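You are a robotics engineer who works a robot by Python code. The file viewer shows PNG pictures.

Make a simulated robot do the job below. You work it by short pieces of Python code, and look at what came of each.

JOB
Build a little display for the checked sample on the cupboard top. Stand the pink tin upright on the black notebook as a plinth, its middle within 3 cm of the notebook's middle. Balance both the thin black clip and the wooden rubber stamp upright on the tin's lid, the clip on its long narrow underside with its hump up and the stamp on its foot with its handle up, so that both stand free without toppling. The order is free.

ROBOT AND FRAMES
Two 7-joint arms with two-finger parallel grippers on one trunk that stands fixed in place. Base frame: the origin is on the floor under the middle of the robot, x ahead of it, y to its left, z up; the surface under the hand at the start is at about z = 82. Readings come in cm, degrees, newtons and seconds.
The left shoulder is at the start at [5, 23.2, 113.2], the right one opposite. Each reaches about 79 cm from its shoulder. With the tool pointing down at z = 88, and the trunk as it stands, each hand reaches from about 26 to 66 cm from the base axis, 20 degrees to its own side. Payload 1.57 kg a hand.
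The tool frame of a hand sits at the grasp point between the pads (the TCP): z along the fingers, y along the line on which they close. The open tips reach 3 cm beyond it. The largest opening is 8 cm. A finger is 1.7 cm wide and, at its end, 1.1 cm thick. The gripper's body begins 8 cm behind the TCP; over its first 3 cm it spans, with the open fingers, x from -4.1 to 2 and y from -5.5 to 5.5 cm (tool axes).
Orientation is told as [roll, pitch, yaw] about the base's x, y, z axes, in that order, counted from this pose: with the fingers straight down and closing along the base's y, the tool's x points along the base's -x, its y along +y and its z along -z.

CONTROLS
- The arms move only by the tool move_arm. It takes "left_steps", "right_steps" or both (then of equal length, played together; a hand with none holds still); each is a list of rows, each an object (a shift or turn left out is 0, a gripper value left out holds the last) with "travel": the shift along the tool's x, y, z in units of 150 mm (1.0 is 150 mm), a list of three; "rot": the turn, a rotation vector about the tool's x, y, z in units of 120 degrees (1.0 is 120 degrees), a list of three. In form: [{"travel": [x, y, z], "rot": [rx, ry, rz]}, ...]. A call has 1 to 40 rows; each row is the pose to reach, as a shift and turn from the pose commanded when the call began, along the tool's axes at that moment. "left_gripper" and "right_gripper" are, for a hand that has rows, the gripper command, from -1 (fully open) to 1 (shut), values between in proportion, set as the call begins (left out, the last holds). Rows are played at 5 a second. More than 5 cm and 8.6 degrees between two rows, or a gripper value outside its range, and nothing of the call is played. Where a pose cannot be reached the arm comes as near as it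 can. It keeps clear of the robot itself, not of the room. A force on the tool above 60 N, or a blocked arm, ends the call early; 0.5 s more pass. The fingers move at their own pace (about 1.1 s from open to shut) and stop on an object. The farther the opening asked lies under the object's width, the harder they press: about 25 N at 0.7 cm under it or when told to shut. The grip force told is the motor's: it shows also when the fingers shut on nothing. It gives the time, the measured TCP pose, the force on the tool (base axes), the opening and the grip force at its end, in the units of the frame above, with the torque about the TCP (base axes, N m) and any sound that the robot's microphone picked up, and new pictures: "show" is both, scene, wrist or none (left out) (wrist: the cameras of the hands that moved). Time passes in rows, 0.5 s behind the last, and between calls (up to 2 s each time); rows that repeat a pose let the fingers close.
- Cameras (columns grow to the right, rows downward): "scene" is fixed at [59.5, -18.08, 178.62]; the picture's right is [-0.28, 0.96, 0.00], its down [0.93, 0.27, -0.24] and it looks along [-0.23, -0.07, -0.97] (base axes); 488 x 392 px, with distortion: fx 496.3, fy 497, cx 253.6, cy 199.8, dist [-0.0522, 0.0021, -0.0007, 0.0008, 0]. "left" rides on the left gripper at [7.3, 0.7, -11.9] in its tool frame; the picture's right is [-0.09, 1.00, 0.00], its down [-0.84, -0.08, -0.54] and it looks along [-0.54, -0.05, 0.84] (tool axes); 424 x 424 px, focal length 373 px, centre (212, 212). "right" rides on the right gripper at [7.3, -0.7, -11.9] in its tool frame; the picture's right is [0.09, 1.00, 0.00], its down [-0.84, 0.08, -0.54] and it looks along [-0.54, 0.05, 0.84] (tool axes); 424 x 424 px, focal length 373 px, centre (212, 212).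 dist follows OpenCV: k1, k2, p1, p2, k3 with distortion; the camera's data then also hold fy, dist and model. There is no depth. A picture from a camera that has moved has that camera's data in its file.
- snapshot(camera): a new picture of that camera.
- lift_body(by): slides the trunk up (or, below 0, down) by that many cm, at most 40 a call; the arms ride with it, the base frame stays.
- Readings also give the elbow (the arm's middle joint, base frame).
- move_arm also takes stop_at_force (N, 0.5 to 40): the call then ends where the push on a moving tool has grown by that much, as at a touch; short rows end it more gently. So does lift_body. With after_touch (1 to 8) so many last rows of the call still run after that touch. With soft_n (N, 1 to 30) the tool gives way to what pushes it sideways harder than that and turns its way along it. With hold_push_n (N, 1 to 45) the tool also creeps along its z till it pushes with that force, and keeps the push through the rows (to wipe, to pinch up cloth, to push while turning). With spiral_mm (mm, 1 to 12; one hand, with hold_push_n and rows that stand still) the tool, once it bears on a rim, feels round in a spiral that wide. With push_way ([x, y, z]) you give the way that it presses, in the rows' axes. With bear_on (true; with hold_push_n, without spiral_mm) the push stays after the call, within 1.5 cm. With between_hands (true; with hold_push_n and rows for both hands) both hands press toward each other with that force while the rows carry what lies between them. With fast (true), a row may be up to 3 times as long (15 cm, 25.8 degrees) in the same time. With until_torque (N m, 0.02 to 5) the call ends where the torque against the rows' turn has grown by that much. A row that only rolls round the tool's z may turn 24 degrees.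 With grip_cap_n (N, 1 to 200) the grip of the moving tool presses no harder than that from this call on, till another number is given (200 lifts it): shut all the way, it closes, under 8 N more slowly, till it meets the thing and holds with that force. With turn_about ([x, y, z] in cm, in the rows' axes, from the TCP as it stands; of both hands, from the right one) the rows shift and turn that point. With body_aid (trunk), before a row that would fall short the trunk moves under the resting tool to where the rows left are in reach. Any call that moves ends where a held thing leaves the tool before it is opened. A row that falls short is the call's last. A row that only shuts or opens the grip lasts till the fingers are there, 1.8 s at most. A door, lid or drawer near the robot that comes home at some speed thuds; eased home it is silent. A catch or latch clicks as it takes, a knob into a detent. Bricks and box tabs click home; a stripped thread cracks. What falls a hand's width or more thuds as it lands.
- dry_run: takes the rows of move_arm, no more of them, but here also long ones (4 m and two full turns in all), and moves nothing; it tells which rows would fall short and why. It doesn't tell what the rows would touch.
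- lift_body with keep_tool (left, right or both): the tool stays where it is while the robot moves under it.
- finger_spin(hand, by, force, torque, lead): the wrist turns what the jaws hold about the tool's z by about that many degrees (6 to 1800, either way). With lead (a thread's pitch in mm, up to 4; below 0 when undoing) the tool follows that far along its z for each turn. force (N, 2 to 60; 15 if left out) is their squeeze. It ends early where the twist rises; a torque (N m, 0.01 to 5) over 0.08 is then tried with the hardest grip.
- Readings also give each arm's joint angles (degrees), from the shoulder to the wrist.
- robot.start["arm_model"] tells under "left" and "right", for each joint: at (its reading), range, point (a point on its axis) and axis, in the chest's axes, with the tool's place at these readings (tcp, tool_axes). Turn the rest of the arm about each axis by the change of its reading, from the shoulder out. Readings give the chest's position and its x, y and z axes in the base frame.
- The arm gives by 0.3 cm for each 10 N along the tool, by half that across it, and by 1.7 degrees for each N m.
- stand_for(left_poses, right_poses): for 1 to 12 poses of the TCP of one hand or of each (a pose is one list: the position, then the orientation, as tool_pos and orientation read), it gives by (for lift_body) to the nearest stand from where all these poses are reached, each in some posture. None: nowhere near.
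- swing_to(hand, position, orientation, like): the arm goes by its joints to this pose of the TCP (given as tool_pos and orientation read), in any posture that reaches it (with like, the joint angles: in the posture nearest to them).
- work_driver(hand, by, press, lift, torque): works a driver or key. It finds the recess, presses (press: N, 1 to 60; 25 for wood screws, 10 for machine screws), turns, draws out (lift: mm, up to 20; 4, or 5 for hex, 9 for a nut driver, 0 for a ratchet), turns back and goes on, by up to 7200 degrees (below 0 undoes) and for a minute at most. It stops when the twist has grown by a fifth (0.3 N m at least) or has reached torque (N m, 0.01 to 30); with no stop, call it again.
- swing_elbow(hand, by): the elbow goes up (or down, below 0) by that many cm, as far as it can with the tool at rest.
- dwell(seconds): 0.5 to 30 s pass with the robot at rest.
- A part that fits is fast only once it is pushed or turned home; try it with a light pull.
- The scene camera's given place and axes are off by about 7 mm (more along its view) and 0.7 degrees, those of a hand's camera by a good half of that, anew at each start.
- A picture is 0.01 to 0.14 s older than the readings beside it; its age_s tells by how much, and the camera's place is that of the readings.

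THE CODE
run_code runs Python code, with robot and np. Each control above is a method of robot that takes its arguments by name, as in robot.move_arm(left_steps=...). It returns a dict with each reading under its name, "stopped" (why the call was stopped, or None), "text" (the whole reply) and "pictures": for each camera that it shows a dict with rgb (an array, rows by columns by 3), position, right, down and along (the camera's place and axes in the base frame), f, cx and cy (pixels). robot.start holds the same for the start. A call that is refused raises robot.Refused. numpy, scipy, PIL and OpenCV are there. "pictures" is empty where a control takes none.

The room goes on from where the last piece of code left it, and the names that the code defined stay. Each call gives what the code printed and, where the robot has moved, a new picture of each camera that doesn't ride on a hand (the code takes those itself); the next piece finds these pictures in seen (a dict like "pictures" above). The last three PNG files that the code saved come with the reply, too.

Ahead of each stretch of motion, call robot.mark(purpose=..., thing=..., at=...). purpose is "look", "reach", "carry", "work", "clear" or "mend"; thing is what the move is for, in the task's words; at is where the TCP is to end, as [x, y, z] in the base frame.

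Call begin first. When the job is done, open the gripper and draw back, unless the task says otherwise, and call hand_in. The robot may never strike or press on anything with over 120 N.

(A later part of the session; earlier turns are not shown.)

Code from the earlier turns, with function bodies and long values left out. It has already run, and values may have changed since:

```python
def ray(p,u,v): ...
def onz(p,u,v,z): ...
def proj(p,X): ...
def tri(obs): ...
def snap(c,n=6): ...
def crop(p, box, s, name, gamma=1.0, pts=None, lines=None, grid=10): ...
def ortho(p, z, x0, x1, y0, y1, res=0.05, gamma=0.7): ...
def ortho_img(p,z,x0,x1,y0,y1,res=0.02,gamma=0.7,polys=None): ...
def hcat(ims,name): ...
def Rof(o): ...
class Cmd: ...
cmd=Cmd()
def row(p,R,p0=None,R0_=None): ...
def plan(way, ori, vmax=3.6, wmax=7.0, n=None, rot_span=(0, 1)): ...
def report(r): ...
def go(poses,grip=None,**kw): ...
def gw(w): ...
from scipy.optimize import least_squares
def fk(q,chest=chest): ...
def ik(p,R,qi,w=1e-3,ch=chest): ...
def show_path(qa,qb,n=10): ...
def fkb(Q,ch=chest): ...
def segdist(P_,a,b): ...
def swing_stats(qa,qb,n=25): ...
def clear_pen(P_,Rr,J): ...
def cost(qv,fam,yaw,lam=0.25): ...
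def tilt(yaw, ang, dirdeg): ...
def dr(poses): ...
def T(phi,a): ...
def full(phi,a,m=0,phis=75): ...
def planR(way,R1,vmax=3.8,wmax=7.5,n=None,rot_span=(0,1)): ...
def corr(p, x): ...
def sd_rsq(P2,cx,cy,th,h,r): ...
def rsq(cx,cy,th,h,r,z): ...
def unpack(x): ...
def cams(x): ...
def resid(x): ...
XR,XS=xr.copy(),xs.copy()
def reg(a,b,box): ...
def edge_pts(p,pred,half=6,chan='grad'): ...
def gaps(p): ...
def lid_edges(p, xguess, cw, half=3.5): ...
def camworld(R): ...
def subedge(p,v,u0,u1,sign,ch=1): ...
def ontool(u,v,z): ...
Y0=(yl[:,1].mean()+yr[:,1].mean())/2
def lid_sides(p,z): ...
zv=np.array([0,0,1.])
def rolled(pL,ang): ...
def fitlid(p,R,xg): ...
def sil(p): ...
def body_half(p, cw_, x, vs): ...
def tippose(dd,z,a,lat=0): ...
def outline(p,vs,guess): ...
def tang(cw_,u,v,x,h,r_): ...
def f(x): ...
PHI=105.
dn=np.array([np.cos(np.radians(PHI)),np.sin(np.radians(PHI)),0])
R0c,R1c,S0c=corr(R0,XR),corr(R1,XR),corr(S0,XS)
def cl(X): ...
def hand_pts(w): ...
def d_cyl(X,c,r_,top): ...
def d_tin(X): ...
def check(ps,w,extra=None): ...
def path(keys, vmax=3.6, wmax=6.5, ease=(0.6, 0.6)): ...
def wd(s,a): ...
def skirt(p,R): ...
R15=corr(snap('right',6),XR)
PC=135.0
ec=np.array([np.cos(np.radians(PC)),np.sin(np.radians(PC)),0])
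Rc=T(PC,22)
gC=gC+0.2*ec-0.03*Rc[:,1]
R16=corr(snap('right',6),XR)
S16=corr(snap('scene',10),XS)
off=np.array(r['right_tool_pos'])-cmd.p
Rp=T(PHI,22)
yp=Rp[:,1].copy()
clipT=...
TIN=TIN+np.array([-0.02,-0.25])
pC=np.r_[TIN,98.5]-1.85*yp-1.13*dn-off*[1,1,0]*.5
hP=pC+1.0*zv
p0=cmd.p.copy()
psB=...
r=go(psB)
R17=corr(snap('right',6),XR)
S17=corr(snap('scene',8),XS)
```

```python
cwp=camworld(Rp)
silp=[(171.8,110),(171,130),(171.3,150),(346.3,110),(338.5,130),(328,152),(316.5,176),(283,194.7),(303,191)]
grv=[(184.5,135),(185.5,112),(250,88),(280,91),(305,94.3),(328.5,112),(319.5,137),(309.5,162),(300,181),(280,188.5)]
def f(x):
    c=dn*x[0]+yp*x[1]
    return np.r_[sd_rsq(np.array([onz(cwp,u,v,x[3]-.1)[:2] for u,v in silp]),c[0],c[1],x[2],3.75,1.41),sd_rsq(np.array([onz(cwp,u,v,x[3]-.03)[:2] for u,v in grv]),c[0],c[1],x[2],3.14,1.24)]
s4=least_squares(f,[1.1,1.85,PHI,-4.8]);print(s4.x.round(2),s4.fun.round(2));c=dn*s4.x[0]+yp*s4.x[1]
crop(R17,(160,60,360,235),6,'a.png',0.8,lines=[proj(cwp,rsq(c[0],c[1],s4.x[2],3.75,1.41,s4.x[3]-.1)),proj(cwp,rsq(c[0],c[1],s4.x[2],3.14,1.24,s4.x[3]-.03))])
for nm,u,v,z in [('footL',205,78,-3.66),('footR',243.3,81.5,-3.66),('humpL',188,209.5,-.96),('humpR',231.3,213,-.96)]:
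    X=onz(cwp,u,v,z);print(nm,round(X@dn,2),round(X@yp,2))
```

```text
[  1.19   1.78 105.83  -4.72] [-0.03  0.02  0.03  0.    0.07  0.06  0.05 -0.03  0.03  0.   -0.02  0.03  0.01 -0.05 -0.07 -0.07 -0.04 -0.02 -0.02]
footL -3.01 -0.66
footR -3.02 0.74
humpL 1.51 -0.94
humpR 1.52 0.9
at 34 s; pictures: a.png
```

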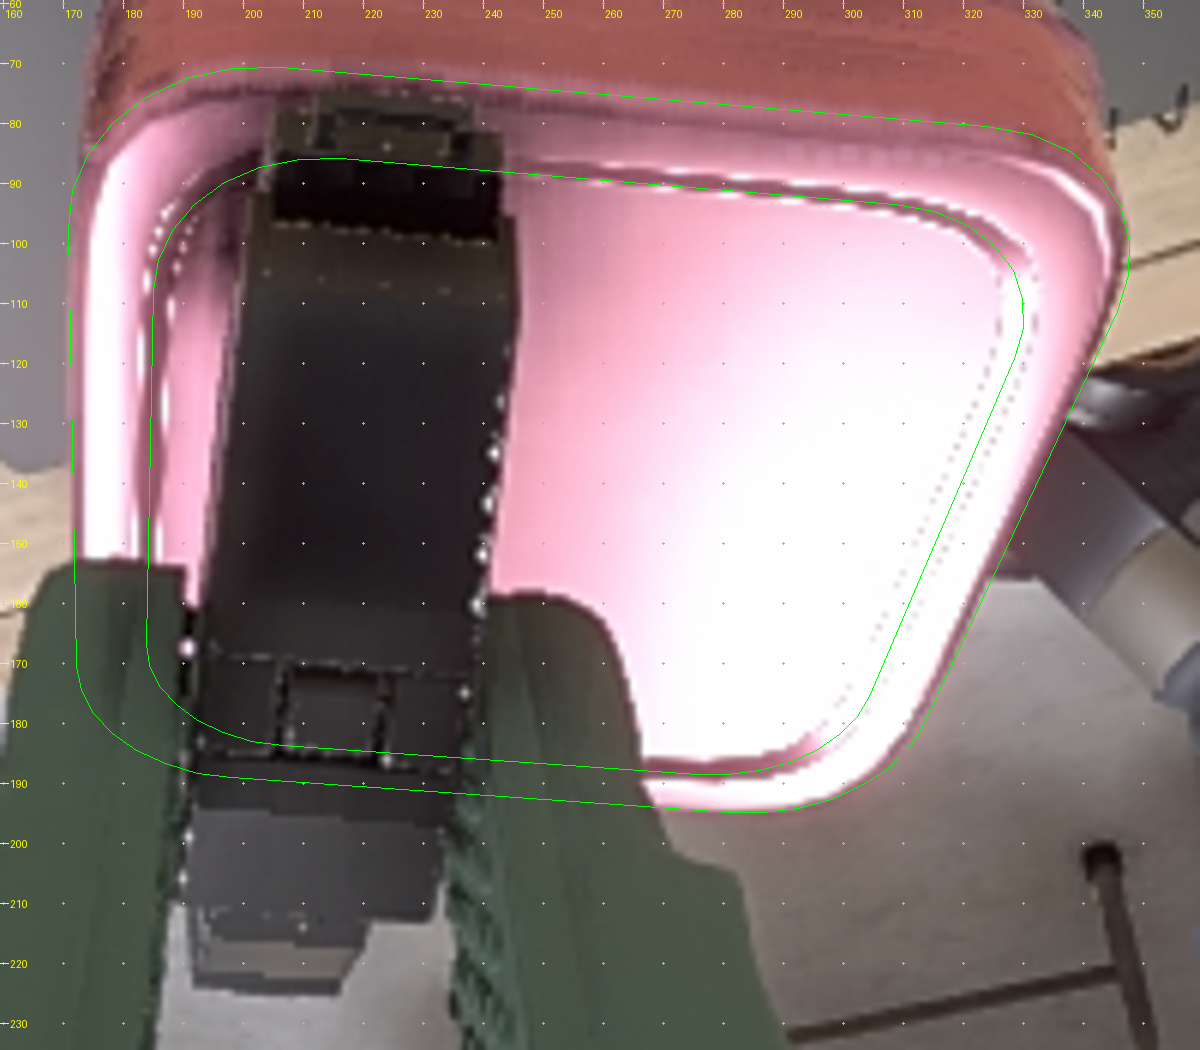

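```python
p0=cmd.p-0.09*yp
robot.mark(purpose='carry',thing='thin black clip',at=(p0-1.06*zv).tolist())
r=go([(p0-zv*a,Rp) for a in(.3,.6,.8,.92,1.04,1.16,1.28,1.4,1.52,1.64)],stop_at_force=2.5)
R18=corr(snap('right',6),XR)
print('clip in hand',reg(R17,R18,(200,100,238,210)))
crop(R18,(140,50,380,260),5,'a.png',0.7)
```

```text
t 35.3 stopped stopped in row 5 (right hand): the force on the tool changed by as much as was asked; the commanded pose now lies on the row's line, as far along as the tool got | pos [54.24, -20.98, 98.85] ori [0.1, -21.8, 105.3] F [0.5, 0.6, 0.8] T [-0.05, -0.04, 0.02] w 1.86 g 11.7
   joints [112.8, -19.4, 124.1, 61.2, 72.8, 95.8, 41.8] elbow [31.42, -14.91, 122.67] chest [0.04, 0.0, 112.6] cmd [ 54.24 -20.98  98.85]
    ["right joints allow a turn about the tool's z of: [130.0, -220.0]", "stopped in row 5 (right hand): the force on the tool changed by as much as was asked; the commanded pose now lies on the row's line, as far along as the tool got"]
clip in hand (0.988, array([ 0.03, -0.02], dtype=float32))
at 35 s; pictures: scene, a.png
```

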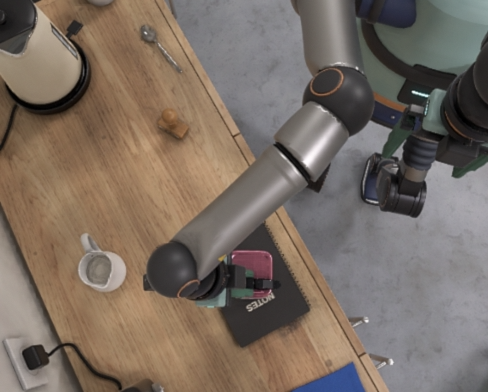

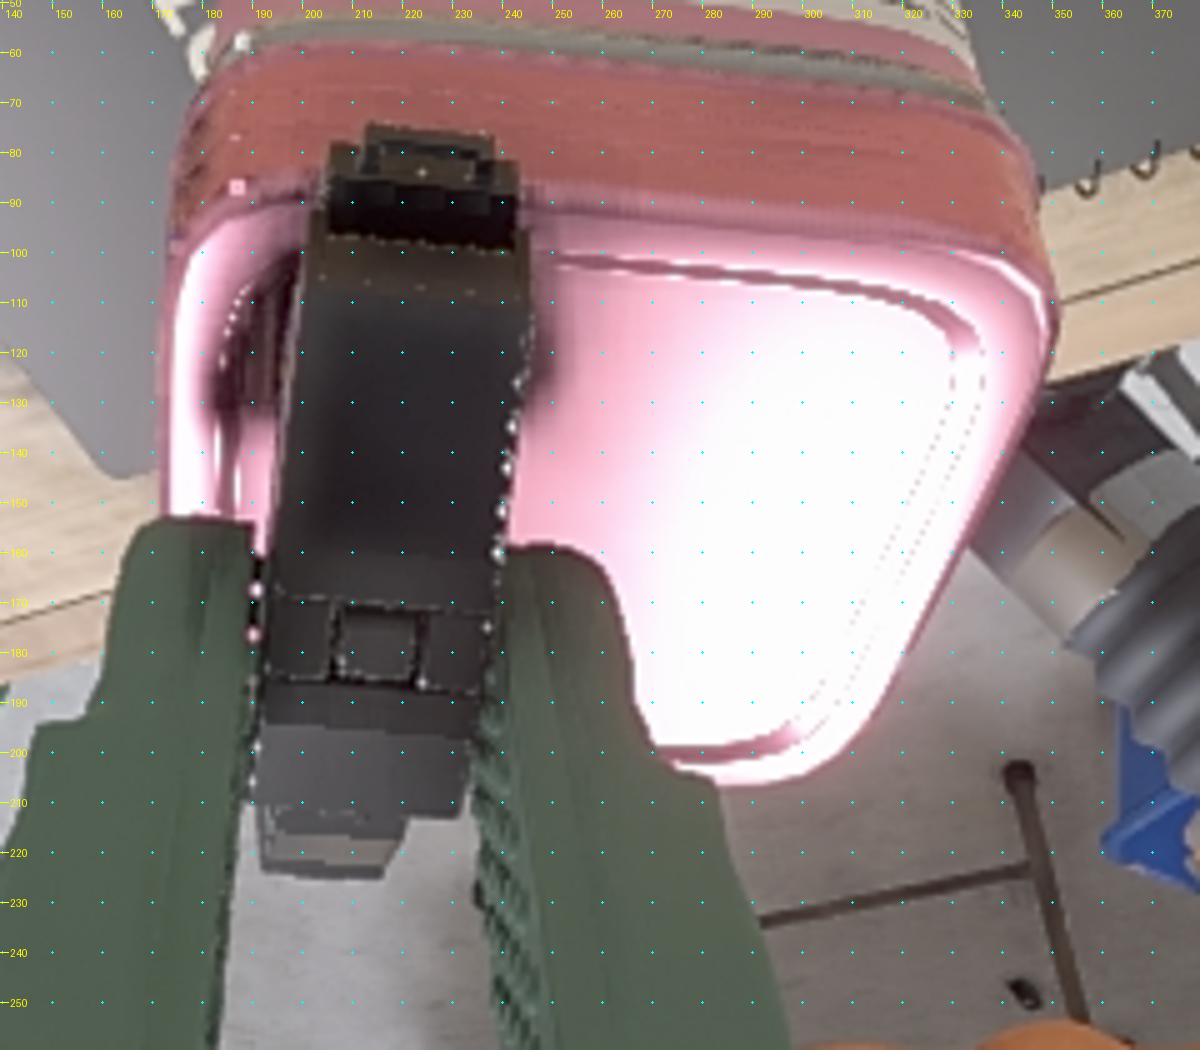

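```python
robot.mark(purpose='clear',thing='thin black clip',at=cmd.p.tolist())
r=go([(cmd.p,cmd.R)],grip=gw(3.2))
R19=corr(snap('right',6),XR)
print('clip',reg(R18,R19,(200,100,238,210)),reg(R18,R19,(200,70,246,112)),'tin',reg(R18,R19,(255,55,350,125)))
crop(R19,(140,50,380,260),5,'a.png',0.7)
```

```text
t 35.9 stopped None | pos [54.23, -20.98, 98.84] ori [0.1, -21.8, 105.3] F [0.5, -0.2, 0.1] T [0.06, 0.01, -0.01] w 3.18 g 0.2
   joints [112.8, -19.5, 124.1, 61.3, 72.8, 95.8, 41.8] elbow [31.42, -14.91, 122.67] chest [0.05, 0.0, 112.6] cmd [ 54.24 -20.98  98.85]
    ["right joints allow a turn about the tool's z of: [130.0, -220.0]"]
clip (0.688, array([-1.74,  0.28], dtype=float32)) (0.969, array([-0.17,  0.26], dtype=float32)) tin (0.931, array([0.52, 0.25], dtype=float32))
at 36 s; pictures: scene, a.png
```

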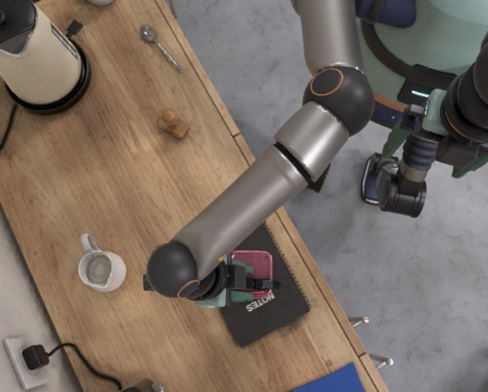

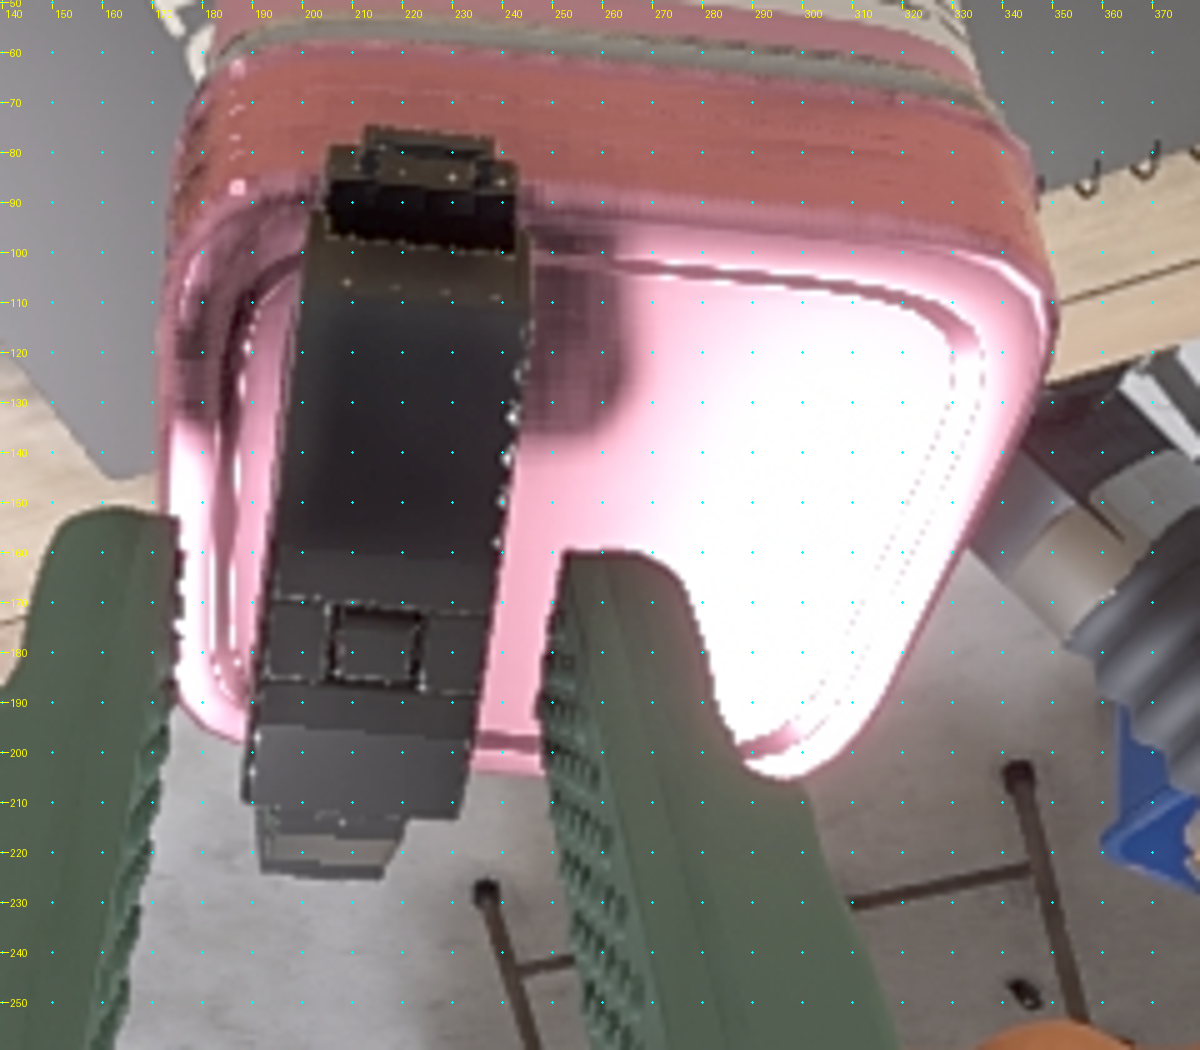

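```python
S19=corr(snap('scene',12),XS)
crop(S19,(148,100,198,148),22,'a.png',0.8,grid=5)
hcat([crop(R15,(384,100,424,185),12,'b.png',0.8),crop(R0c,(205,0,250,20),12,'b.png',0.8)],'b.png')
```

```text
at 36 s; pictures: a.png, b.png
```

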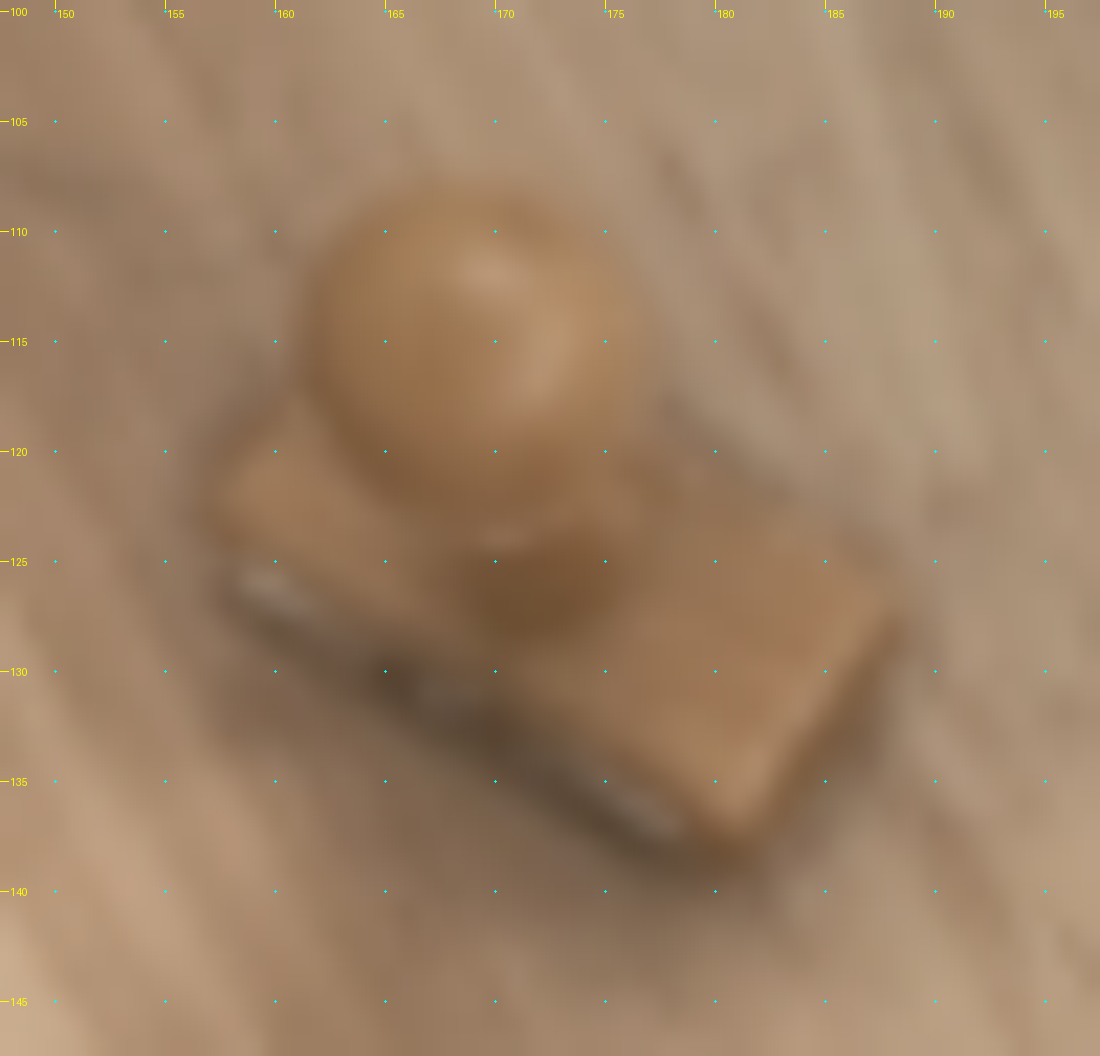

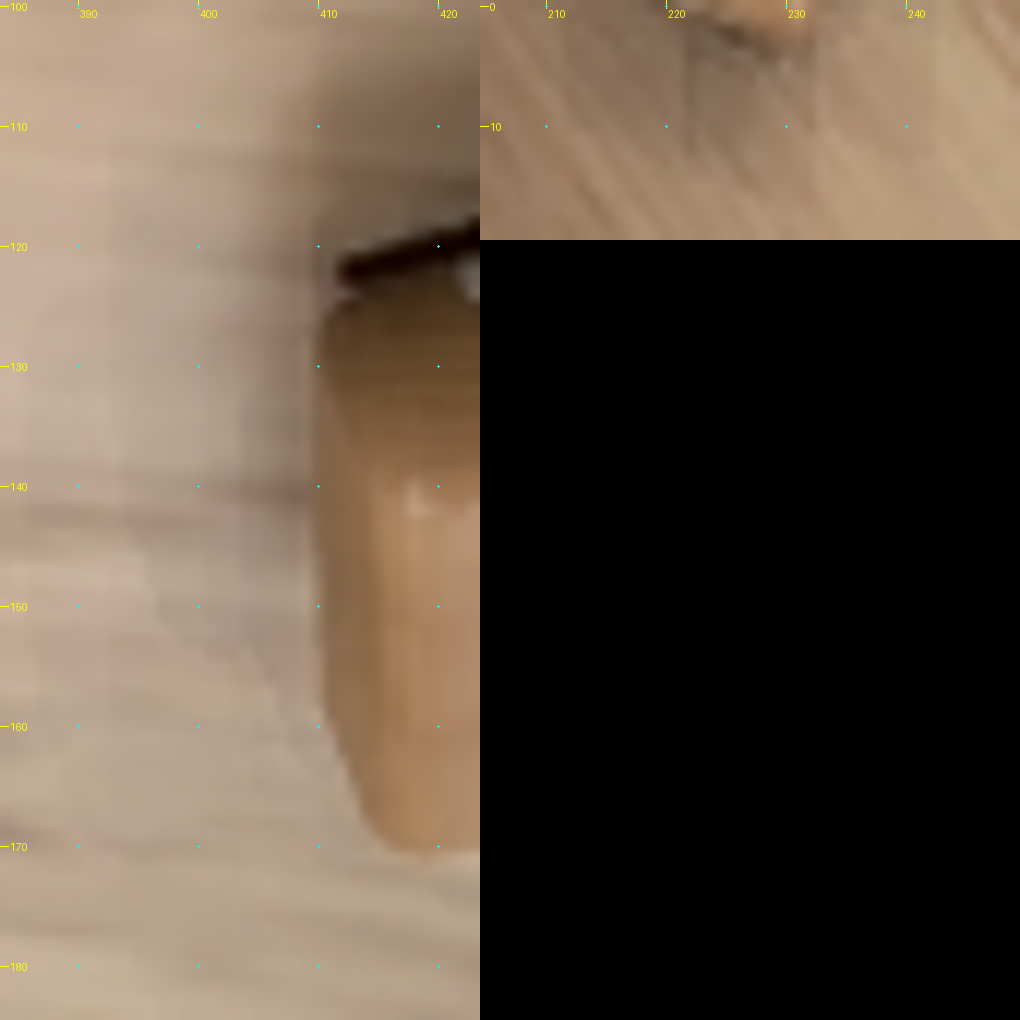

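```python
X,e=tri([(S19,181,136.7),(R15,417.5,140.5)]);print('top corner',X.round(2),e)
zt_=X[2]
cs=[onz(S19,u,v,zt_) for u,v in((156.6,123),(181,137.3),(188.6,126.3))];print(np.round(cs,2))
cS=(cs[0]+cs[2])/2;ax=cs[1]-cs[0];print('centre',cS.round(2),'len',np.linalg.norm(ax),'wid',np.linalg.norm(cs[2]-cs[1]),'dir',np.degrees(np.arctan2(ax[1],ax[0])))
for z in(87,88,89,90):print(z,onz(S19,168.7,115.3,z).round(2))
PS=75.;Rsx=T(PS,22);es=np.array([np.cos(np.radians(PS)),np.sin(np.radians(PS)),0])
knob=np.r_[cS[:2],88.4]
gK=knob-1.7*Rsx[:,2];hK=gK-5.5*Rsx[:,2]
p0=cmd.p.copy();zt=Rp[:,2]
kc=(p0-4.3*zt,PHI,22)
psC=path([(p0,PHI,22),(p0-2*zt,PHI,22),kc,(p0-4.3*zt+[-2,-3,1.0],PHI-2,22),(np.array([42,-33,102]),PHI-14,22),(hK+[3,1.0,2.2],PS+3,22),(hK,PS,22)],vmax=3.6)
check(psC,4.6);print(dr(psC+[(gK,Rsx)]))
```

```text
top corner [ 28.86 -41.82  83.92] [0.0, 0.0]
[[ 27.46 -47.53  83.92]
 [ 28.98 -41.77  83.92]
 [ 26.29 -41.04  83.92]]
centre [ 26.88 -44.29  83.92] len 5.961430750382497 wid 2.7850479198849594 dir 75.18905314125398
87 [ 26.28 -44.8   87.  ]
88 [ 26.64 -44.51  88.  ]
89 [ 27.01 -44.22  89.  ]
90 [ 27.37 -43.92  90.  ]
[ 54.4 -21.4 100. ] tin f/b 2.2 12.3 jug 15.4 kettle 41.8 stamp 29.7 lowest 96.9 
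[ 54.6 -22.1 101.8] tin f/b 4.0 14.1 jug 16.6 kettle 41.5 stamp 30.5 lowest 98.7 
[ 54.4 -23.2 103.2] tin f/b 5.4 15.7 jug 17.4 kettle 40.7 stamp 30.2 lowest 100.1 
[ 52.8 -25.4 103.8] tin f/b 6.0 16.9 jug 17.5 kettle 37.7 stamp 28.0 lowest 100.7 
[ 50.8 -27.2 103.7] tin f/b 6.3 17.3 jug 17.3 kettle 34.6 stamp 25.5 lowest 100.6 
[ 48.3 -28.9 103.4] tin f/b 6.4 17.4 jug 16.8 kettle 31.1 stamp 22.7 lowest 100.3 
[ 45.5 -30.6 102.8] tin f/b 6.8 17.5 jug 16.0 kettle 27.4 stamp 19.7 lowest 99.7 
[ 42.7 -32.4 102.2] tin f/b 8.5 17.7 jug 15.7 kettle 23.7 stamp 16.7 lowest 99.1 
[ 40.3 -34.6 101.6] tin f/b 11.0 18.5 jug 15.5 kettle 20.1 stamp 13.8 lowest 98.5 
[ 38.  -37.2 100.9] tin f/b 14.1 20.1 jug 15.6 kettle 16.4 stamp 10.9 lowest 97.8 
[ 35.9 -39.7 100.2] tin f/b 17.2 22.0 jug 16.1 kettle 12.9 stamp 8.4 lowest 97.1 
[ 33.9 -42.1  99.5] tin f/b 20.3 24.1 jug 17.1 kettle 9.7 stamp 6.5 lowest 96.4 
[ 32.  -44.   98.6] tin f/b 22.9 26.0 jug 18.5 kettle 7.1 stamp 5.5 lowest 95.5 
[ 30.2 -45.3  97.8] tin f/b 25.1 27.6 jug 19.9 kettle 5.3 stamp 4.7 lowest 94.7 
[ 28.6 -46.1  96.9] tin f/b 26.8 28.8 jug 21.3 kettle 4.3 stamp 3.8 lowest 93.8 
[ 27.2 -46.6  95.9] tin f/b 28.1 29.6 jug 22.6 kettle 3.6 stamp 2.8 lowest 92.8 
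[ 26.2 -46.9  95.1] tin f/b 29.0 30.2 jug 23.6 kettle 3.2 stamp 2.0 lowest 92.0 
every row is in reach
at 36 s; pictures: scene
```

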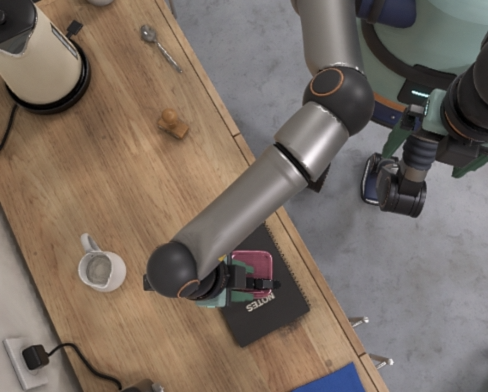

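```python
PS=105.;Rsx=T(PS,22);es=np.array([np.cos(np.radians(PS)),np.sin(np.radians(PS)),0])
knob=np.r_[cS[:2],88.7]
gK=knob-1.6*Rsx[:,2];hK=gK-4.8*Rsx[:,2]
p0=cmd.p.copy()
kc=(p0-4.0*zt,PHI,22)
ps1=path([(p0,PHI,22),kc],vmax=1.6,ease=(.6,.3))
keep=cmd.p.copy()
ps2=path([kc,(kc[0]+[-2.5,-2.6,.9],PHI,22),(np.array([42,-32.5,102]),PHI,22),(hK+[3,1.8,2.4],PS,22),(hK,PS,22)],vmax=3.8,ease=(.4,.6))
check(ps2,5.0);t=dr(ps1+ps2+[(gK,Rsx),(gK+15*zv,Rsx),(np.r_[TIN,106]+1.45*yp,T(135,22)),(np.r_[TIN,102.5]+1.45*yp,T(135,22))]);print(t);assert t.startswith('every')
robot.mark(purpose='clear',thing='thin black clip',at=kc[0].tolist())
r=go(ps1);assert not r['stopped']
robot.mark(purpose='reach',thing='wooden rubber stamp',at=gK.tolist())
r=go(ps2,grip=gw(5.2))
R20=corr(snap('right',6),XR);S20=corr(snap('scene',8),XS)
crop(R20,(0,0,424,424),3,'a.png',0.8,grid=20);crop(S20,(205,235,295,315),11,'b.png',0.7)
```

```text
[ 53.3 -23.9 103.2] tin f/b 5.4 15.9 jug 17.3 kettle 39.4 stamp 28.7 lowest 100.1 
[ 51.4 -25.6 103.4] tin f/b 5.6 16.5 jug 17.2 kettle 37.0 stamp 26.5 lowest 100.3 
[ 49.1 -27.4 103.3] tin f/b 5.7 16.7 jug 16.9 kettle 34.0 stamp 23.7 lowest 100.2 
[ 46.3 -29.3 102.9] tin f/b 6.0 16.8 jug 16.5 kettle 30.7 stamp 20.5 lowest 99.8 
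[ 43.4 -31.4 102.3] tin f/b 7.3 16.8 jug 16.2 kettle 27.2 stamp 17.2 lowest 99.2 
[ 40.7 -33.7 101.7] tin f/b 9.8 17.5 jug 16.3 kettle 23.7 stamp 14.0 lowest 98.6 
[ 38.3 -36.4 100.9] tin f/b 12.9 18.6 jug 16.3 kettle 20.0 stamp 10.7 lowest 97.8 
[ 36.  -39.2 100. ] tin f/b 16.1 20.1 jug 16.6 kettle 16.3 stamp 7.9 lowest 96.9 
[ 33.9 -41.6  98.9] tin f/b 19.2 21.9 jug 17.3 kettle 13.1 stamp 5.9 lowest 95.8 
[ 31.9 -43.7  97.8] tin f/b 22.0 23.6 jug 18.2 kettle 10.3 stamp 4.7 lowest 94.7 
[ 30.1 -45.1  96.8] tin f/b 24.2 25.1 jug 19.0 kettle 8.0 stamp 3.7 lowest 93.7 
[ 28.6 -46.   95.6] tin f/b 26.0 26.1 jug 19.8 kettle 6.4 stamp 2.5 lowest 92.5 
[ 27.5 -46.6  94.6] tin f/b 27.1 26.8 jug 20.4 kettle 5.3 stamp 1.5 lowest 91.5 
every row is in reach
t 37.1 stopped None | pos [54.63, -22.42, 102.43] ori [0.1, -21.8, 105.3] F [-0.3, -0.4, -0.1] T [0.03, -0.01, 0.01] w 3.18 g 0.1
   joints [114.9, -16.3, 122.4, 56.3, 71.4, 100.3, 43.9] elbow [31.38, -16.68, 123.68] chest [0.05, 0.0, 112.6] cmd [ 54.63 -22.43 102.56]
    ["right joints allow a turn about the tool's z of: [130.0, -220.0]"]
t 40.1 stopped None | pos [27.52, -46.67, 94.6] ori [0.0, -21.9, 105.3] F [0.1, 1.0, 0.0] T [0.03, 0.01, 0.04] w 5.17 g 0.1
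   joints [121.4, 7.3, 112.1, 102.0, 53.2, 81.8, -18.2] elbow [30.32, -28.8, 126.96] chest [-0.05, 0.04, 112.46] cmd [ 27.5  -46.6   94.63]
    ["right joints allow a turn about the tool's z of: [200.0, -210.0]"]
at 40 s; pictures: scene, a.png, b.png
```

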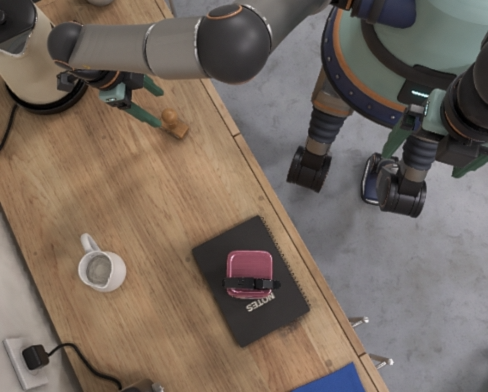

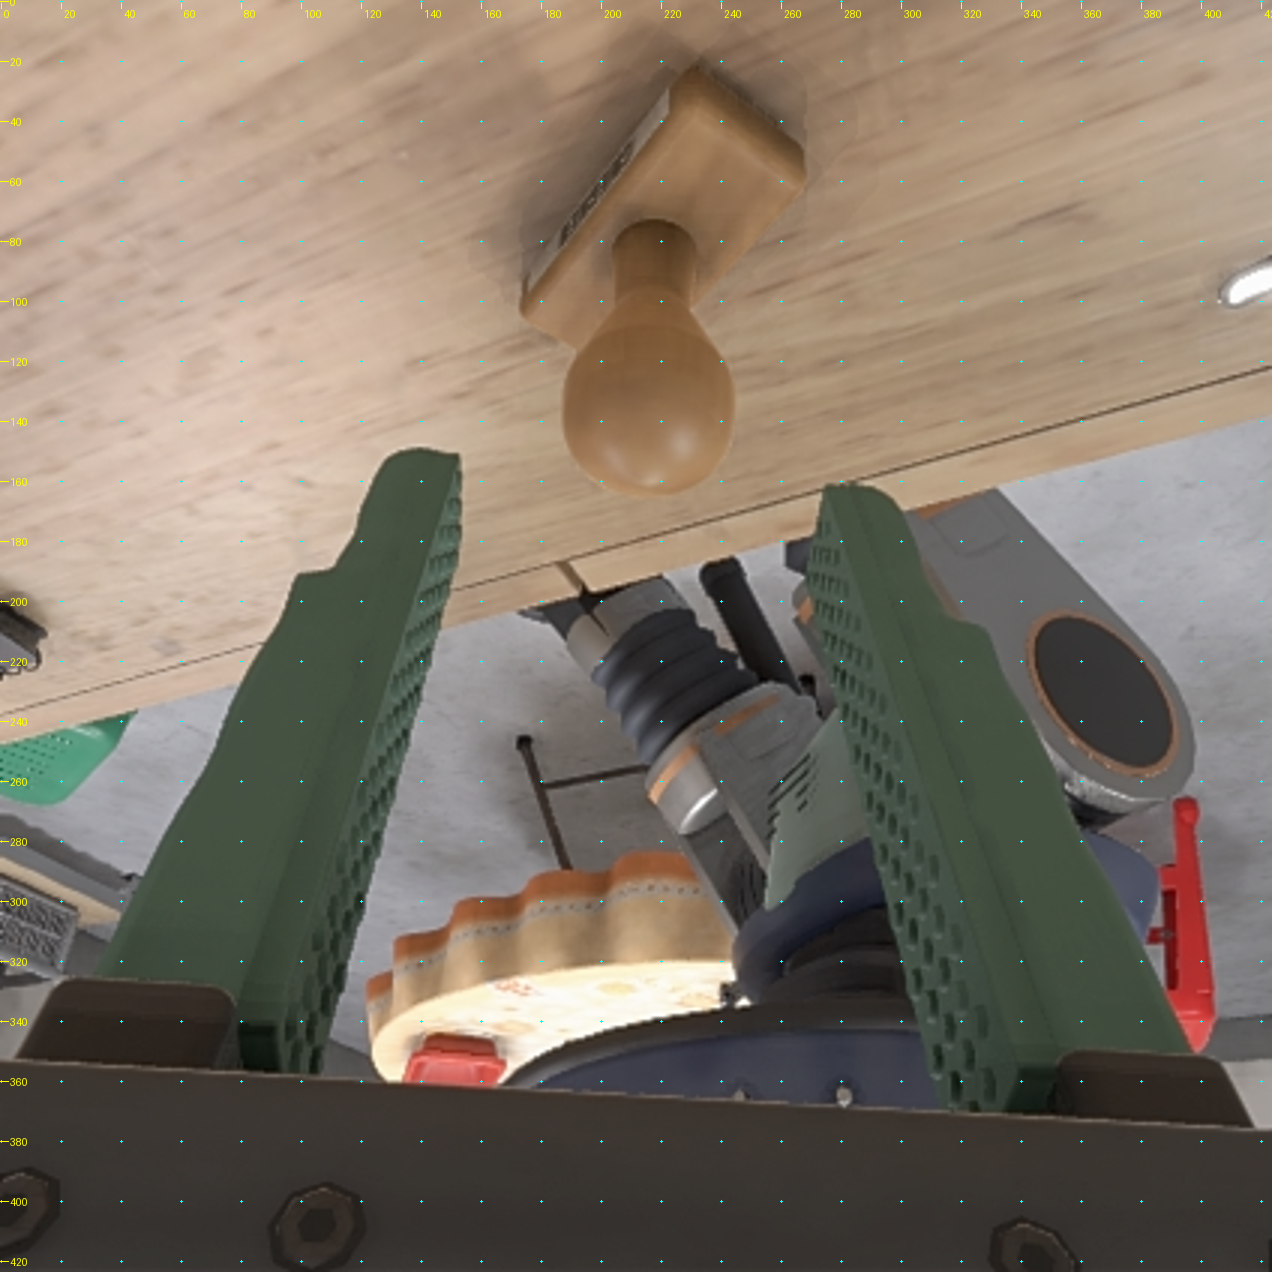

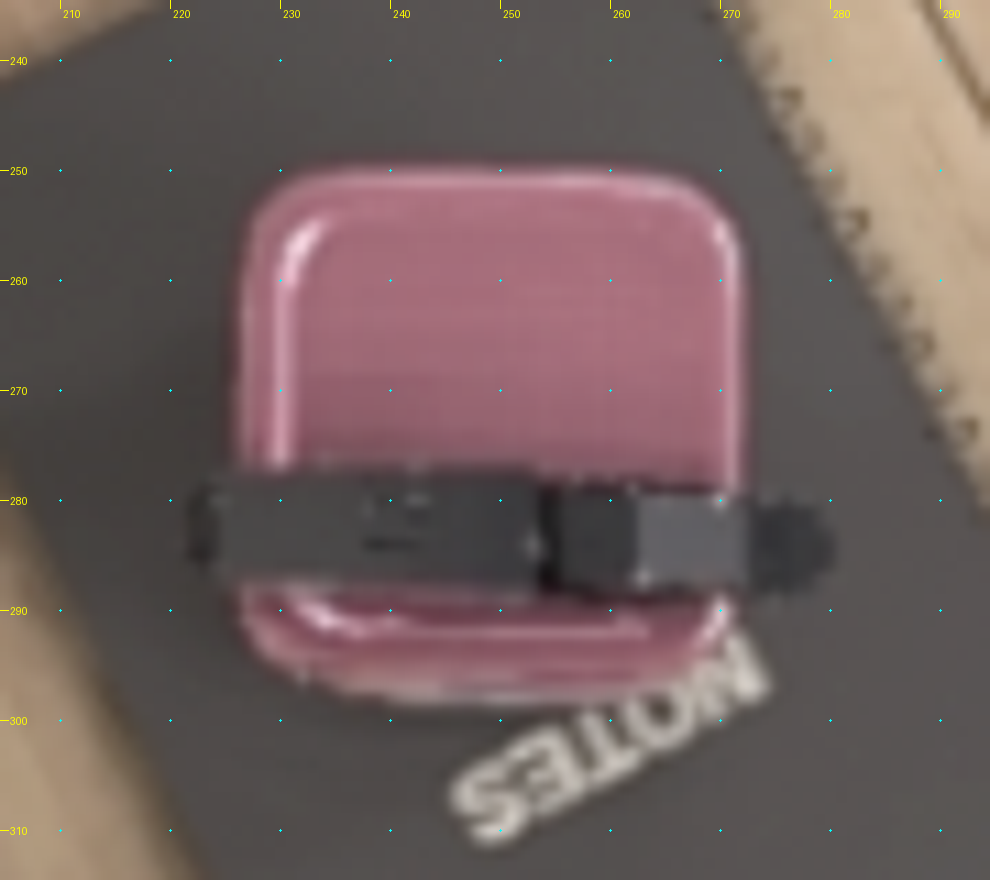

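```python
cwk=camworld(Rsx);cwk['position']=cwk['position']+cmd.p
X,e=tri([(S19,168.7,115.3),(cwk,215.7,135.7)]);print('knob',X.round(2),e,'radius',28.7/372.8*((X-cwk['position'])@cwk['along']))
print('in tool',(Rsx.T@(X-cmd.p)).round(2))
for z in (83.7,83.92):
    cs=[onz(cwk,u,v,z) for u,v in((231,34),(268,60.5),(173,104.5))];print(z,np.round(cs,2));ax=cs[2]-cs[0]
    print('centre',((cs[1]+cs[2])/2).round(2),'len',np.linalg.norm(ax).round(2),'wid',np.linalg.norm(cs[1]-cs[0]).round(2),'dir',np.degrees(np.arctan2(ax[1],ax[0])).round(1), 'neck',onz(cwk,217.7,83,z).round(2))
KN=X
def box(c,ang,l,w,z):
    a=np.array([np.cos(np.radians(ang)),np.sin(np.radians(ang))]);b=np.array([-a[1],a[0]]);return np.array([np.r_[c[:2]+i*l/2*a+j*w/2*b,z] for i,j in((1,1),(1,-1),(-1,-1),(-1,1),(1,1))])
crop(R20,(160,10,285,175),7,'a.png',0.8,lines=[proj(cwk,box(KN,75,5.9,2.8,z)) for z in (82.3,83.9)],pts=proj(cwk,[KN,np.r_[KN[:2],83.9]]))
```

```text
knob [ 26.74 -44.43  88.29] [0.01, 0.01] radius 1.498050132652745
in tool [0.24 0.17 6.74]
83.7 [[ 27.09 -47.39  83.7 ]
 [ 24.57 -46.71  83.7 ]
 [ 28.74 -41.79  83.7 ]]
centre [ 26.65 -44.25  83.7 ] len 5.84 wid 2.61 dir 73.6 neck [ 26.67 -44.31  83.7 ]
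83.92 [[ 27.14 -47.51  83.92]
 [ 24.65 -46.83  83.92]
 [ 28.77 -41.97  83.92]]
centre [ 26.71 -44.4   83.92] len 5.77 wid 2.58 dir 73.6 neck [ 26.72 -44.46  83.92]
at 40 s; pictures: a.png
```

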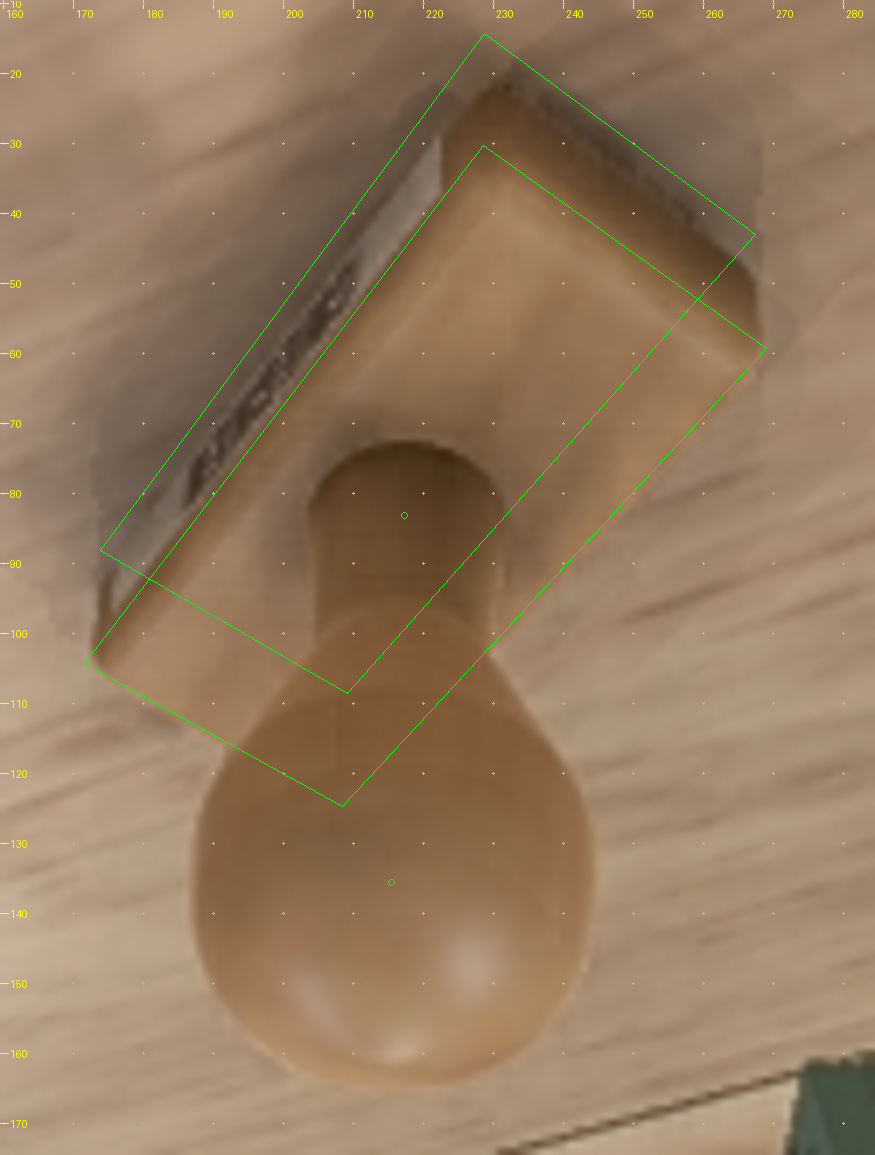

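```python
gK=KN-1.6*Rsx[:,2]-Y0*Rsx[:,1]
robot.mark(purpose='reach',thing='wooden rubber stamp',at=gK.tolist())
r=go(planR([gK],Rsx,vmax=1.8),grip=gw(4.6))
R21=corr(snap('right',4),XR)
r=go([(cmd.p,cmd.R)],grip=1.0,grip_cap_n=15)
R22=corr(snap('right',6),XR)
cwk=camworld(Rsx);cwk['position']=cwk['position']+cmd.p
hcat([crop(p,(140,20,300,240),5,'a.png',0.8,lines=[proj(cwk,box(KN,74.5,5.9,2.8,83.9))],pts=proj(cwk,[KN])) for p in(R21,R22)],'a.png')
```

```text
t 41.5 stopped None | pos [26.94, -45.11, 89.73] ori [0.0, -22.1, 105.3] F [0.2, 0.9, 0.0] T [0.02, 0.02, 0.02] w 4.56 g 0.1
   joints [117.1, 7.8, 117.6, 105.5, 58.4, 75.4, -20.8] elbow [31.19, -29.39, 124.66] chest [-0.05, 0.04, 112.46] cmd [ 26.91 -45.    89.77]
    ["right joints allow a turn about the tool's z of: [200.0, -220.0]"]
t 42.7 stopped None | pos [26.95, -45.12, 89.75] ori [0.0, -22.1, 105.3] F [0.5, 0.4, -0.6] T [0.01, -0.01, 0.01] w 3.01 g 13.8
   joints [117.1, 7.8, 117.6, 105.5, 58.4, 75.4, -20.9] elbow [31.19, -29.39, 124.66] chest [-0.05, 0.04, 112.46] cmd [ 26.91 -45.    89.77]
    ["right joints allow a turn about the tool's z of: [200.0, -220.0]"]
at 43 s; pictures: scene, a.png
```

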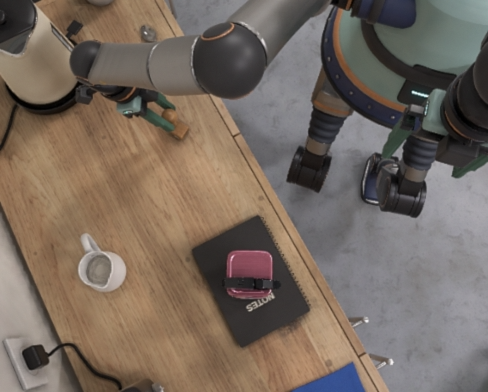

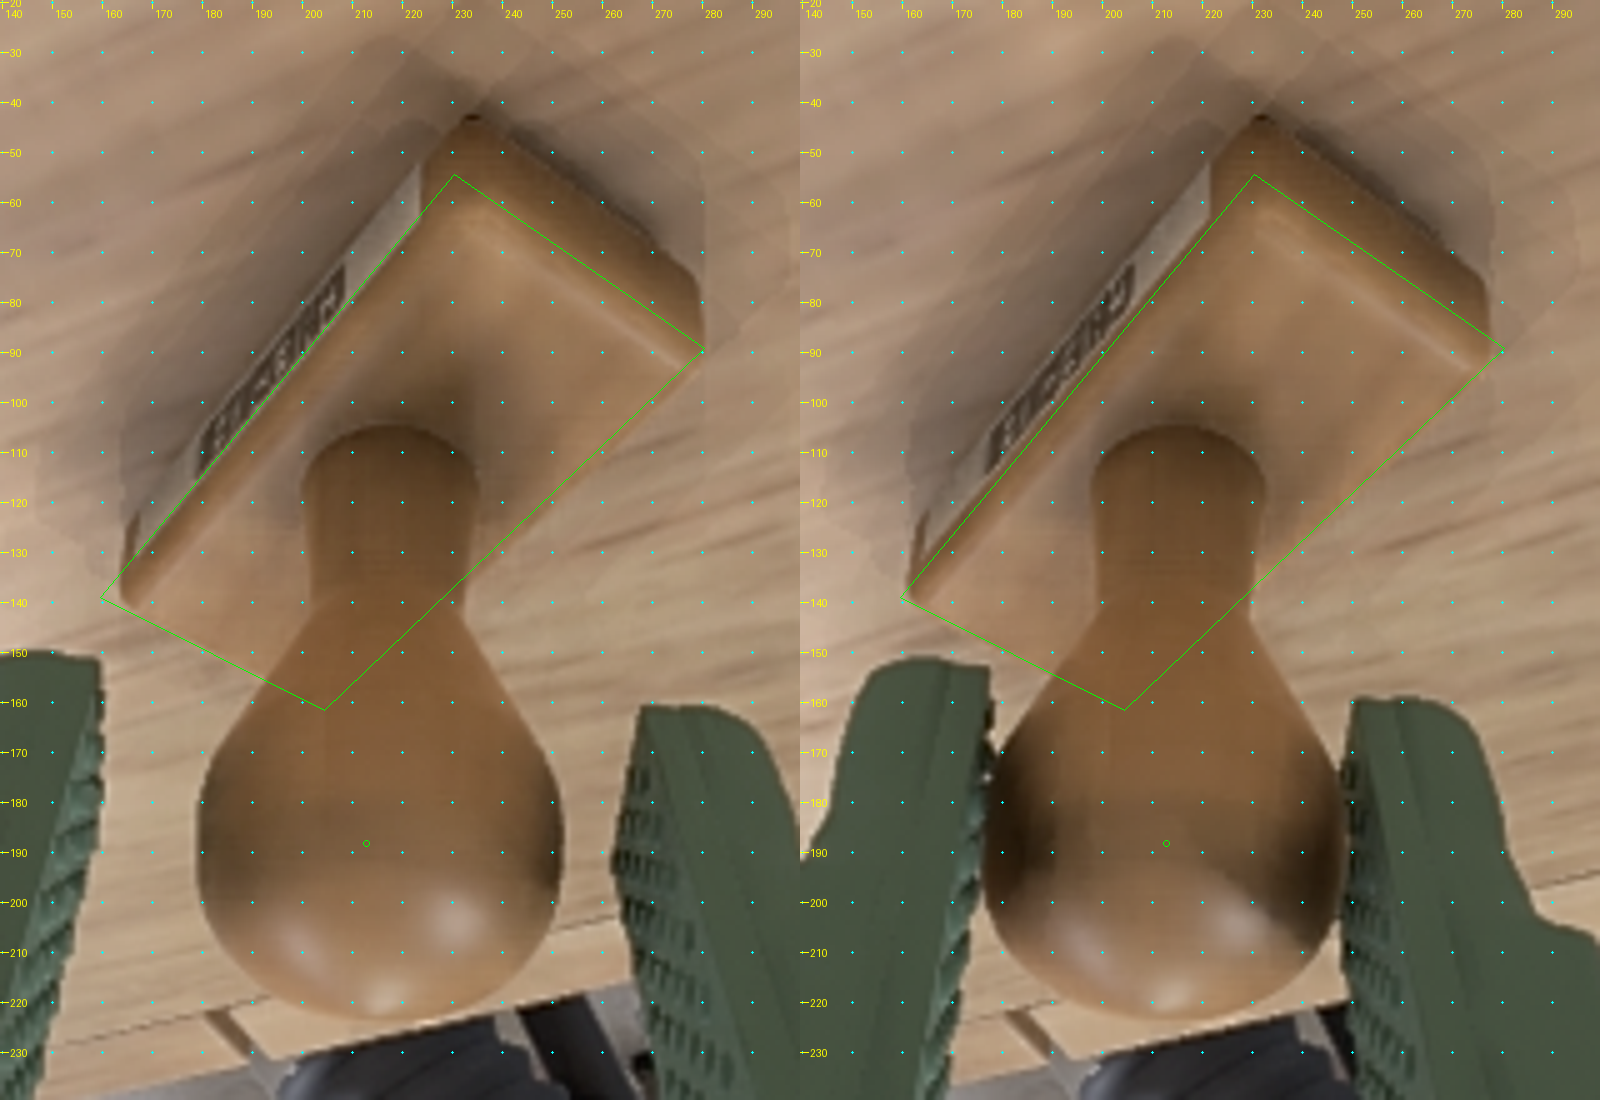

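```python
PF=136.3;Rf=T(PF,22);TIN=np.array([52.1,-20.4])
zc=89.77+12.89
pS=np.r_[TIN,0]+1.5*yp-1.6*Rf[:,2]*[1,1,0]+zc*zv
hS=pS+1.1*zv;p0=cmd.p.copy()
psD=path([(p0,PS,22),(p0+[0,0,2.5],PS,22),(p0+[2.3,2.4,9],PS+4,22),(np.array([36,-35.5,104.3]),PS+14,22),(np.array([44.5,-26.8,106.3]),PF-5,22),(hS+[-1.3,-.9,1.7],PF,22),(hS,PF,22)],vmax=3.3)
stampT=(np.vstack([box(KN,74.5,5.9,2.8,z) for z in(82.3,83.9)])-cmd.p)@Rsx
def d_clip(X):
    q=X-np.r_[TIN,0];a=np.c_[np.abs(q@dn-.35)-4.6,np.abs(q@yp+1.86)-.95,X[:,2]-97.9];return np.linalg.norm(a.clip(0),axis=1).min()
check(psD+[(pS,Rf)],3.0,lambda p,R:'stamp-tin %.1f stamp-clip %.1f hand-clip %.1f'%(d_tin(stampT@R.T+p),d_clip(stampT@R.T+p),d_clip(hand_pts(4.4)[0]@R.T+p)))
t=dr(psD+[(pS-.5*zv,Rf),(pS-5*Rf[:,2],Rf)]);print(t);assert t.startswith('every')
robot.mark(purpose='carry',thing='wooden rubber stamp',at=pS.tolist())
r=go(psD)
R23=corr(snap('right',6),XR);S23=corr(snap('scene',8),XS)
crop(R23,(0,0,424,424),3,'a.png',0.8,grid=20);crop(S23,(200,220,300,320),10,'b.png',0.7)
```

```text
[ 26.9 -45.   91. ] tin f/b 27.4 25.1 jug 19.6 kettle 6.4 stamp -2.0 lowest 87.9 stamp-tin 27.1 stamp-clip 30.8 hand-clip 30.4
[ 26.9 -45.   92.5] tin f/b 27.4 25.5 jug 20.1 kettle 6.5 stamp -0.6 lowest 89.4 stamp-tin 27.1 stamp-clip 30.8 hand-clip 30.4
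[ 27.2 -44.7  94.5] tin f/b 27.0 25.6 jug 20.4 kettle 7.0 stamp 1.4 lowest 91.4 stamp-tin 26.7 stamp-clip 30.3 hand-clip 29.9
[ 28.  -43.8  96.6] tin f/b 25.8 25.3 jug 20.6 kettle 8.4 stamp 3.5 lowest 93.5 stamp-tin 25.5 stamp-clip 29.2 hand-clip 28.8
[ 29.1 -42.7  98.6] tin f/b 24.3 24.8 jug 20.8 kettle 10.2 stamp 5.5 lowest 95.5 stamp-tin 24.0 stamp-clip 27.8 hand-clip 27.3
[ 30.4 -41.3 100.4] tin f/b 22.7 24.1 jug 21.0 kettle 12.6 stamp 7.3 lowest 97.3 stamp-tin 22.2 stamp-clip 26.0 hand-clip 25.5
[ 32.2 -39.5 102. ] tin f/b 20.5 23.2 jug 20.4 kettle 15.8 stamp 9.1 lowest 98.9 stamp-tin 19.8 stamp-clip 23.6 hand-clip 23.1
[ 34.2 -37.4 103.4] tin f/b 18.2 22.1 jug 19.9 kettle 19.5 stamp 11.2 lowest 100.3 stamp-tin 17.0 stamp-clip 21.0 hand-clip 20.6
[ 36.2 -35.3 104.4] tin f/b 16.0 20.9 jug 19.6 kettle 23.3 stamp 13.4 lowest 101.3 stamp-tin 14.4 stamp-clip 18.3 hand-clip 18.0
[ 38.3 -33.1 105.1] tin f/b 13.7 19.7 jug 19.6 kettle 27.0 stamp 15.8 lowest 102.0 stamp-tin 11.8 stamp-clip 15.8 hand-clip 15.4
[ 40.3 -31.  105.7] tin f/b 11.7 18.9 jug 20.0 kettle 30.0 stamp 18.2 lowest 102.6 stamp-tin 9.5 stamp-clip 13.3 hand-clip 13.0
[ 42.4 -28.8 106.1] tin f/b 10.1 18.5 jug 20.3 kettle 32.9 stamp 20.7 lowest 103.0 stamp-tin 7.4 stamp-clip 11.0 hand-clip 10.9
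[ 44.4 -26.9 106.3] tin f/b 9.0 18.3 jug 20.4 kettle 35.6 stamp 23.0 lowest 103.2 stamp-tin 5.7 stamp-clip 8.8 hand-clip 9.0
[ 46.3 -25.1 106.2] tin f/b 8.4 18.1 jug 20.6 kettle 38.1 stamp 25.1 lowest 103.1 stamp-tin 4.4 stamp-clip 6.6 hand-clip 7.2
[ 48.1 -23.5 105.9] tin f/b 8.1 17.9 jug 20.8 kettle 40.4 stamp 27.0 lowest 102.8 stamp-tin 3.7 stamp-clip 4.5 hand-clip 5.7
[ 49.5 -22.3 105.6] tin f/b 7.7 17.5 jug 20.9 kettle 42.1 stamp 28.5 lowest 102.5 stamp-tin 3.3 stamp-clip 2.8 hand-clip 4.7
[ 50.5 -21.6 104.8] tin f/b 7.0 16.7 jug 20.6 kettle 43.2 stamp 29.2 lowest 101.7 stamp-tin 2.6 stamp-clip 1.7 hand-clip 3.8
[ 51.1 -21.2 103.8] tin f/b 5.9 15.7 jug 19.9 kettle 43.7 stamp 29.5 lowest 100.7 stamp-tin 1.5 stamp-clip 1.0 hand-clip 2.8
[ 51.1 -21.2 102.7] tin f/b 4.8 14.6 jug 19.0 kettle 43.7 stamp 29.1 lowest 99.6 stamp-tin 0.4 stamp-clip 1.0 hand-clip 1.7
every row is in reach
t 46.8 stopped None | pos [50.91, -21.46, 103.62] ori [-0.1, -21.9, 136.3] F [0.2, 0.2, -1.0] T [0.01, 0.0, 0.01] w 3.01 g 13.7
   joints [120.3, -17.3, 132.9, 57.1, 54.8, 102.8, 18.5] elbow [30.23, -15.93, 125.78] chest [-0.06, 0.04, 112.48] cmd [ 51.08 -21.2  103.76]
    ["right joints allow a turn about the tool's z of: [160.0, -190.0]"]
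at 47 s; pictures: scene, a.png, b.png
```

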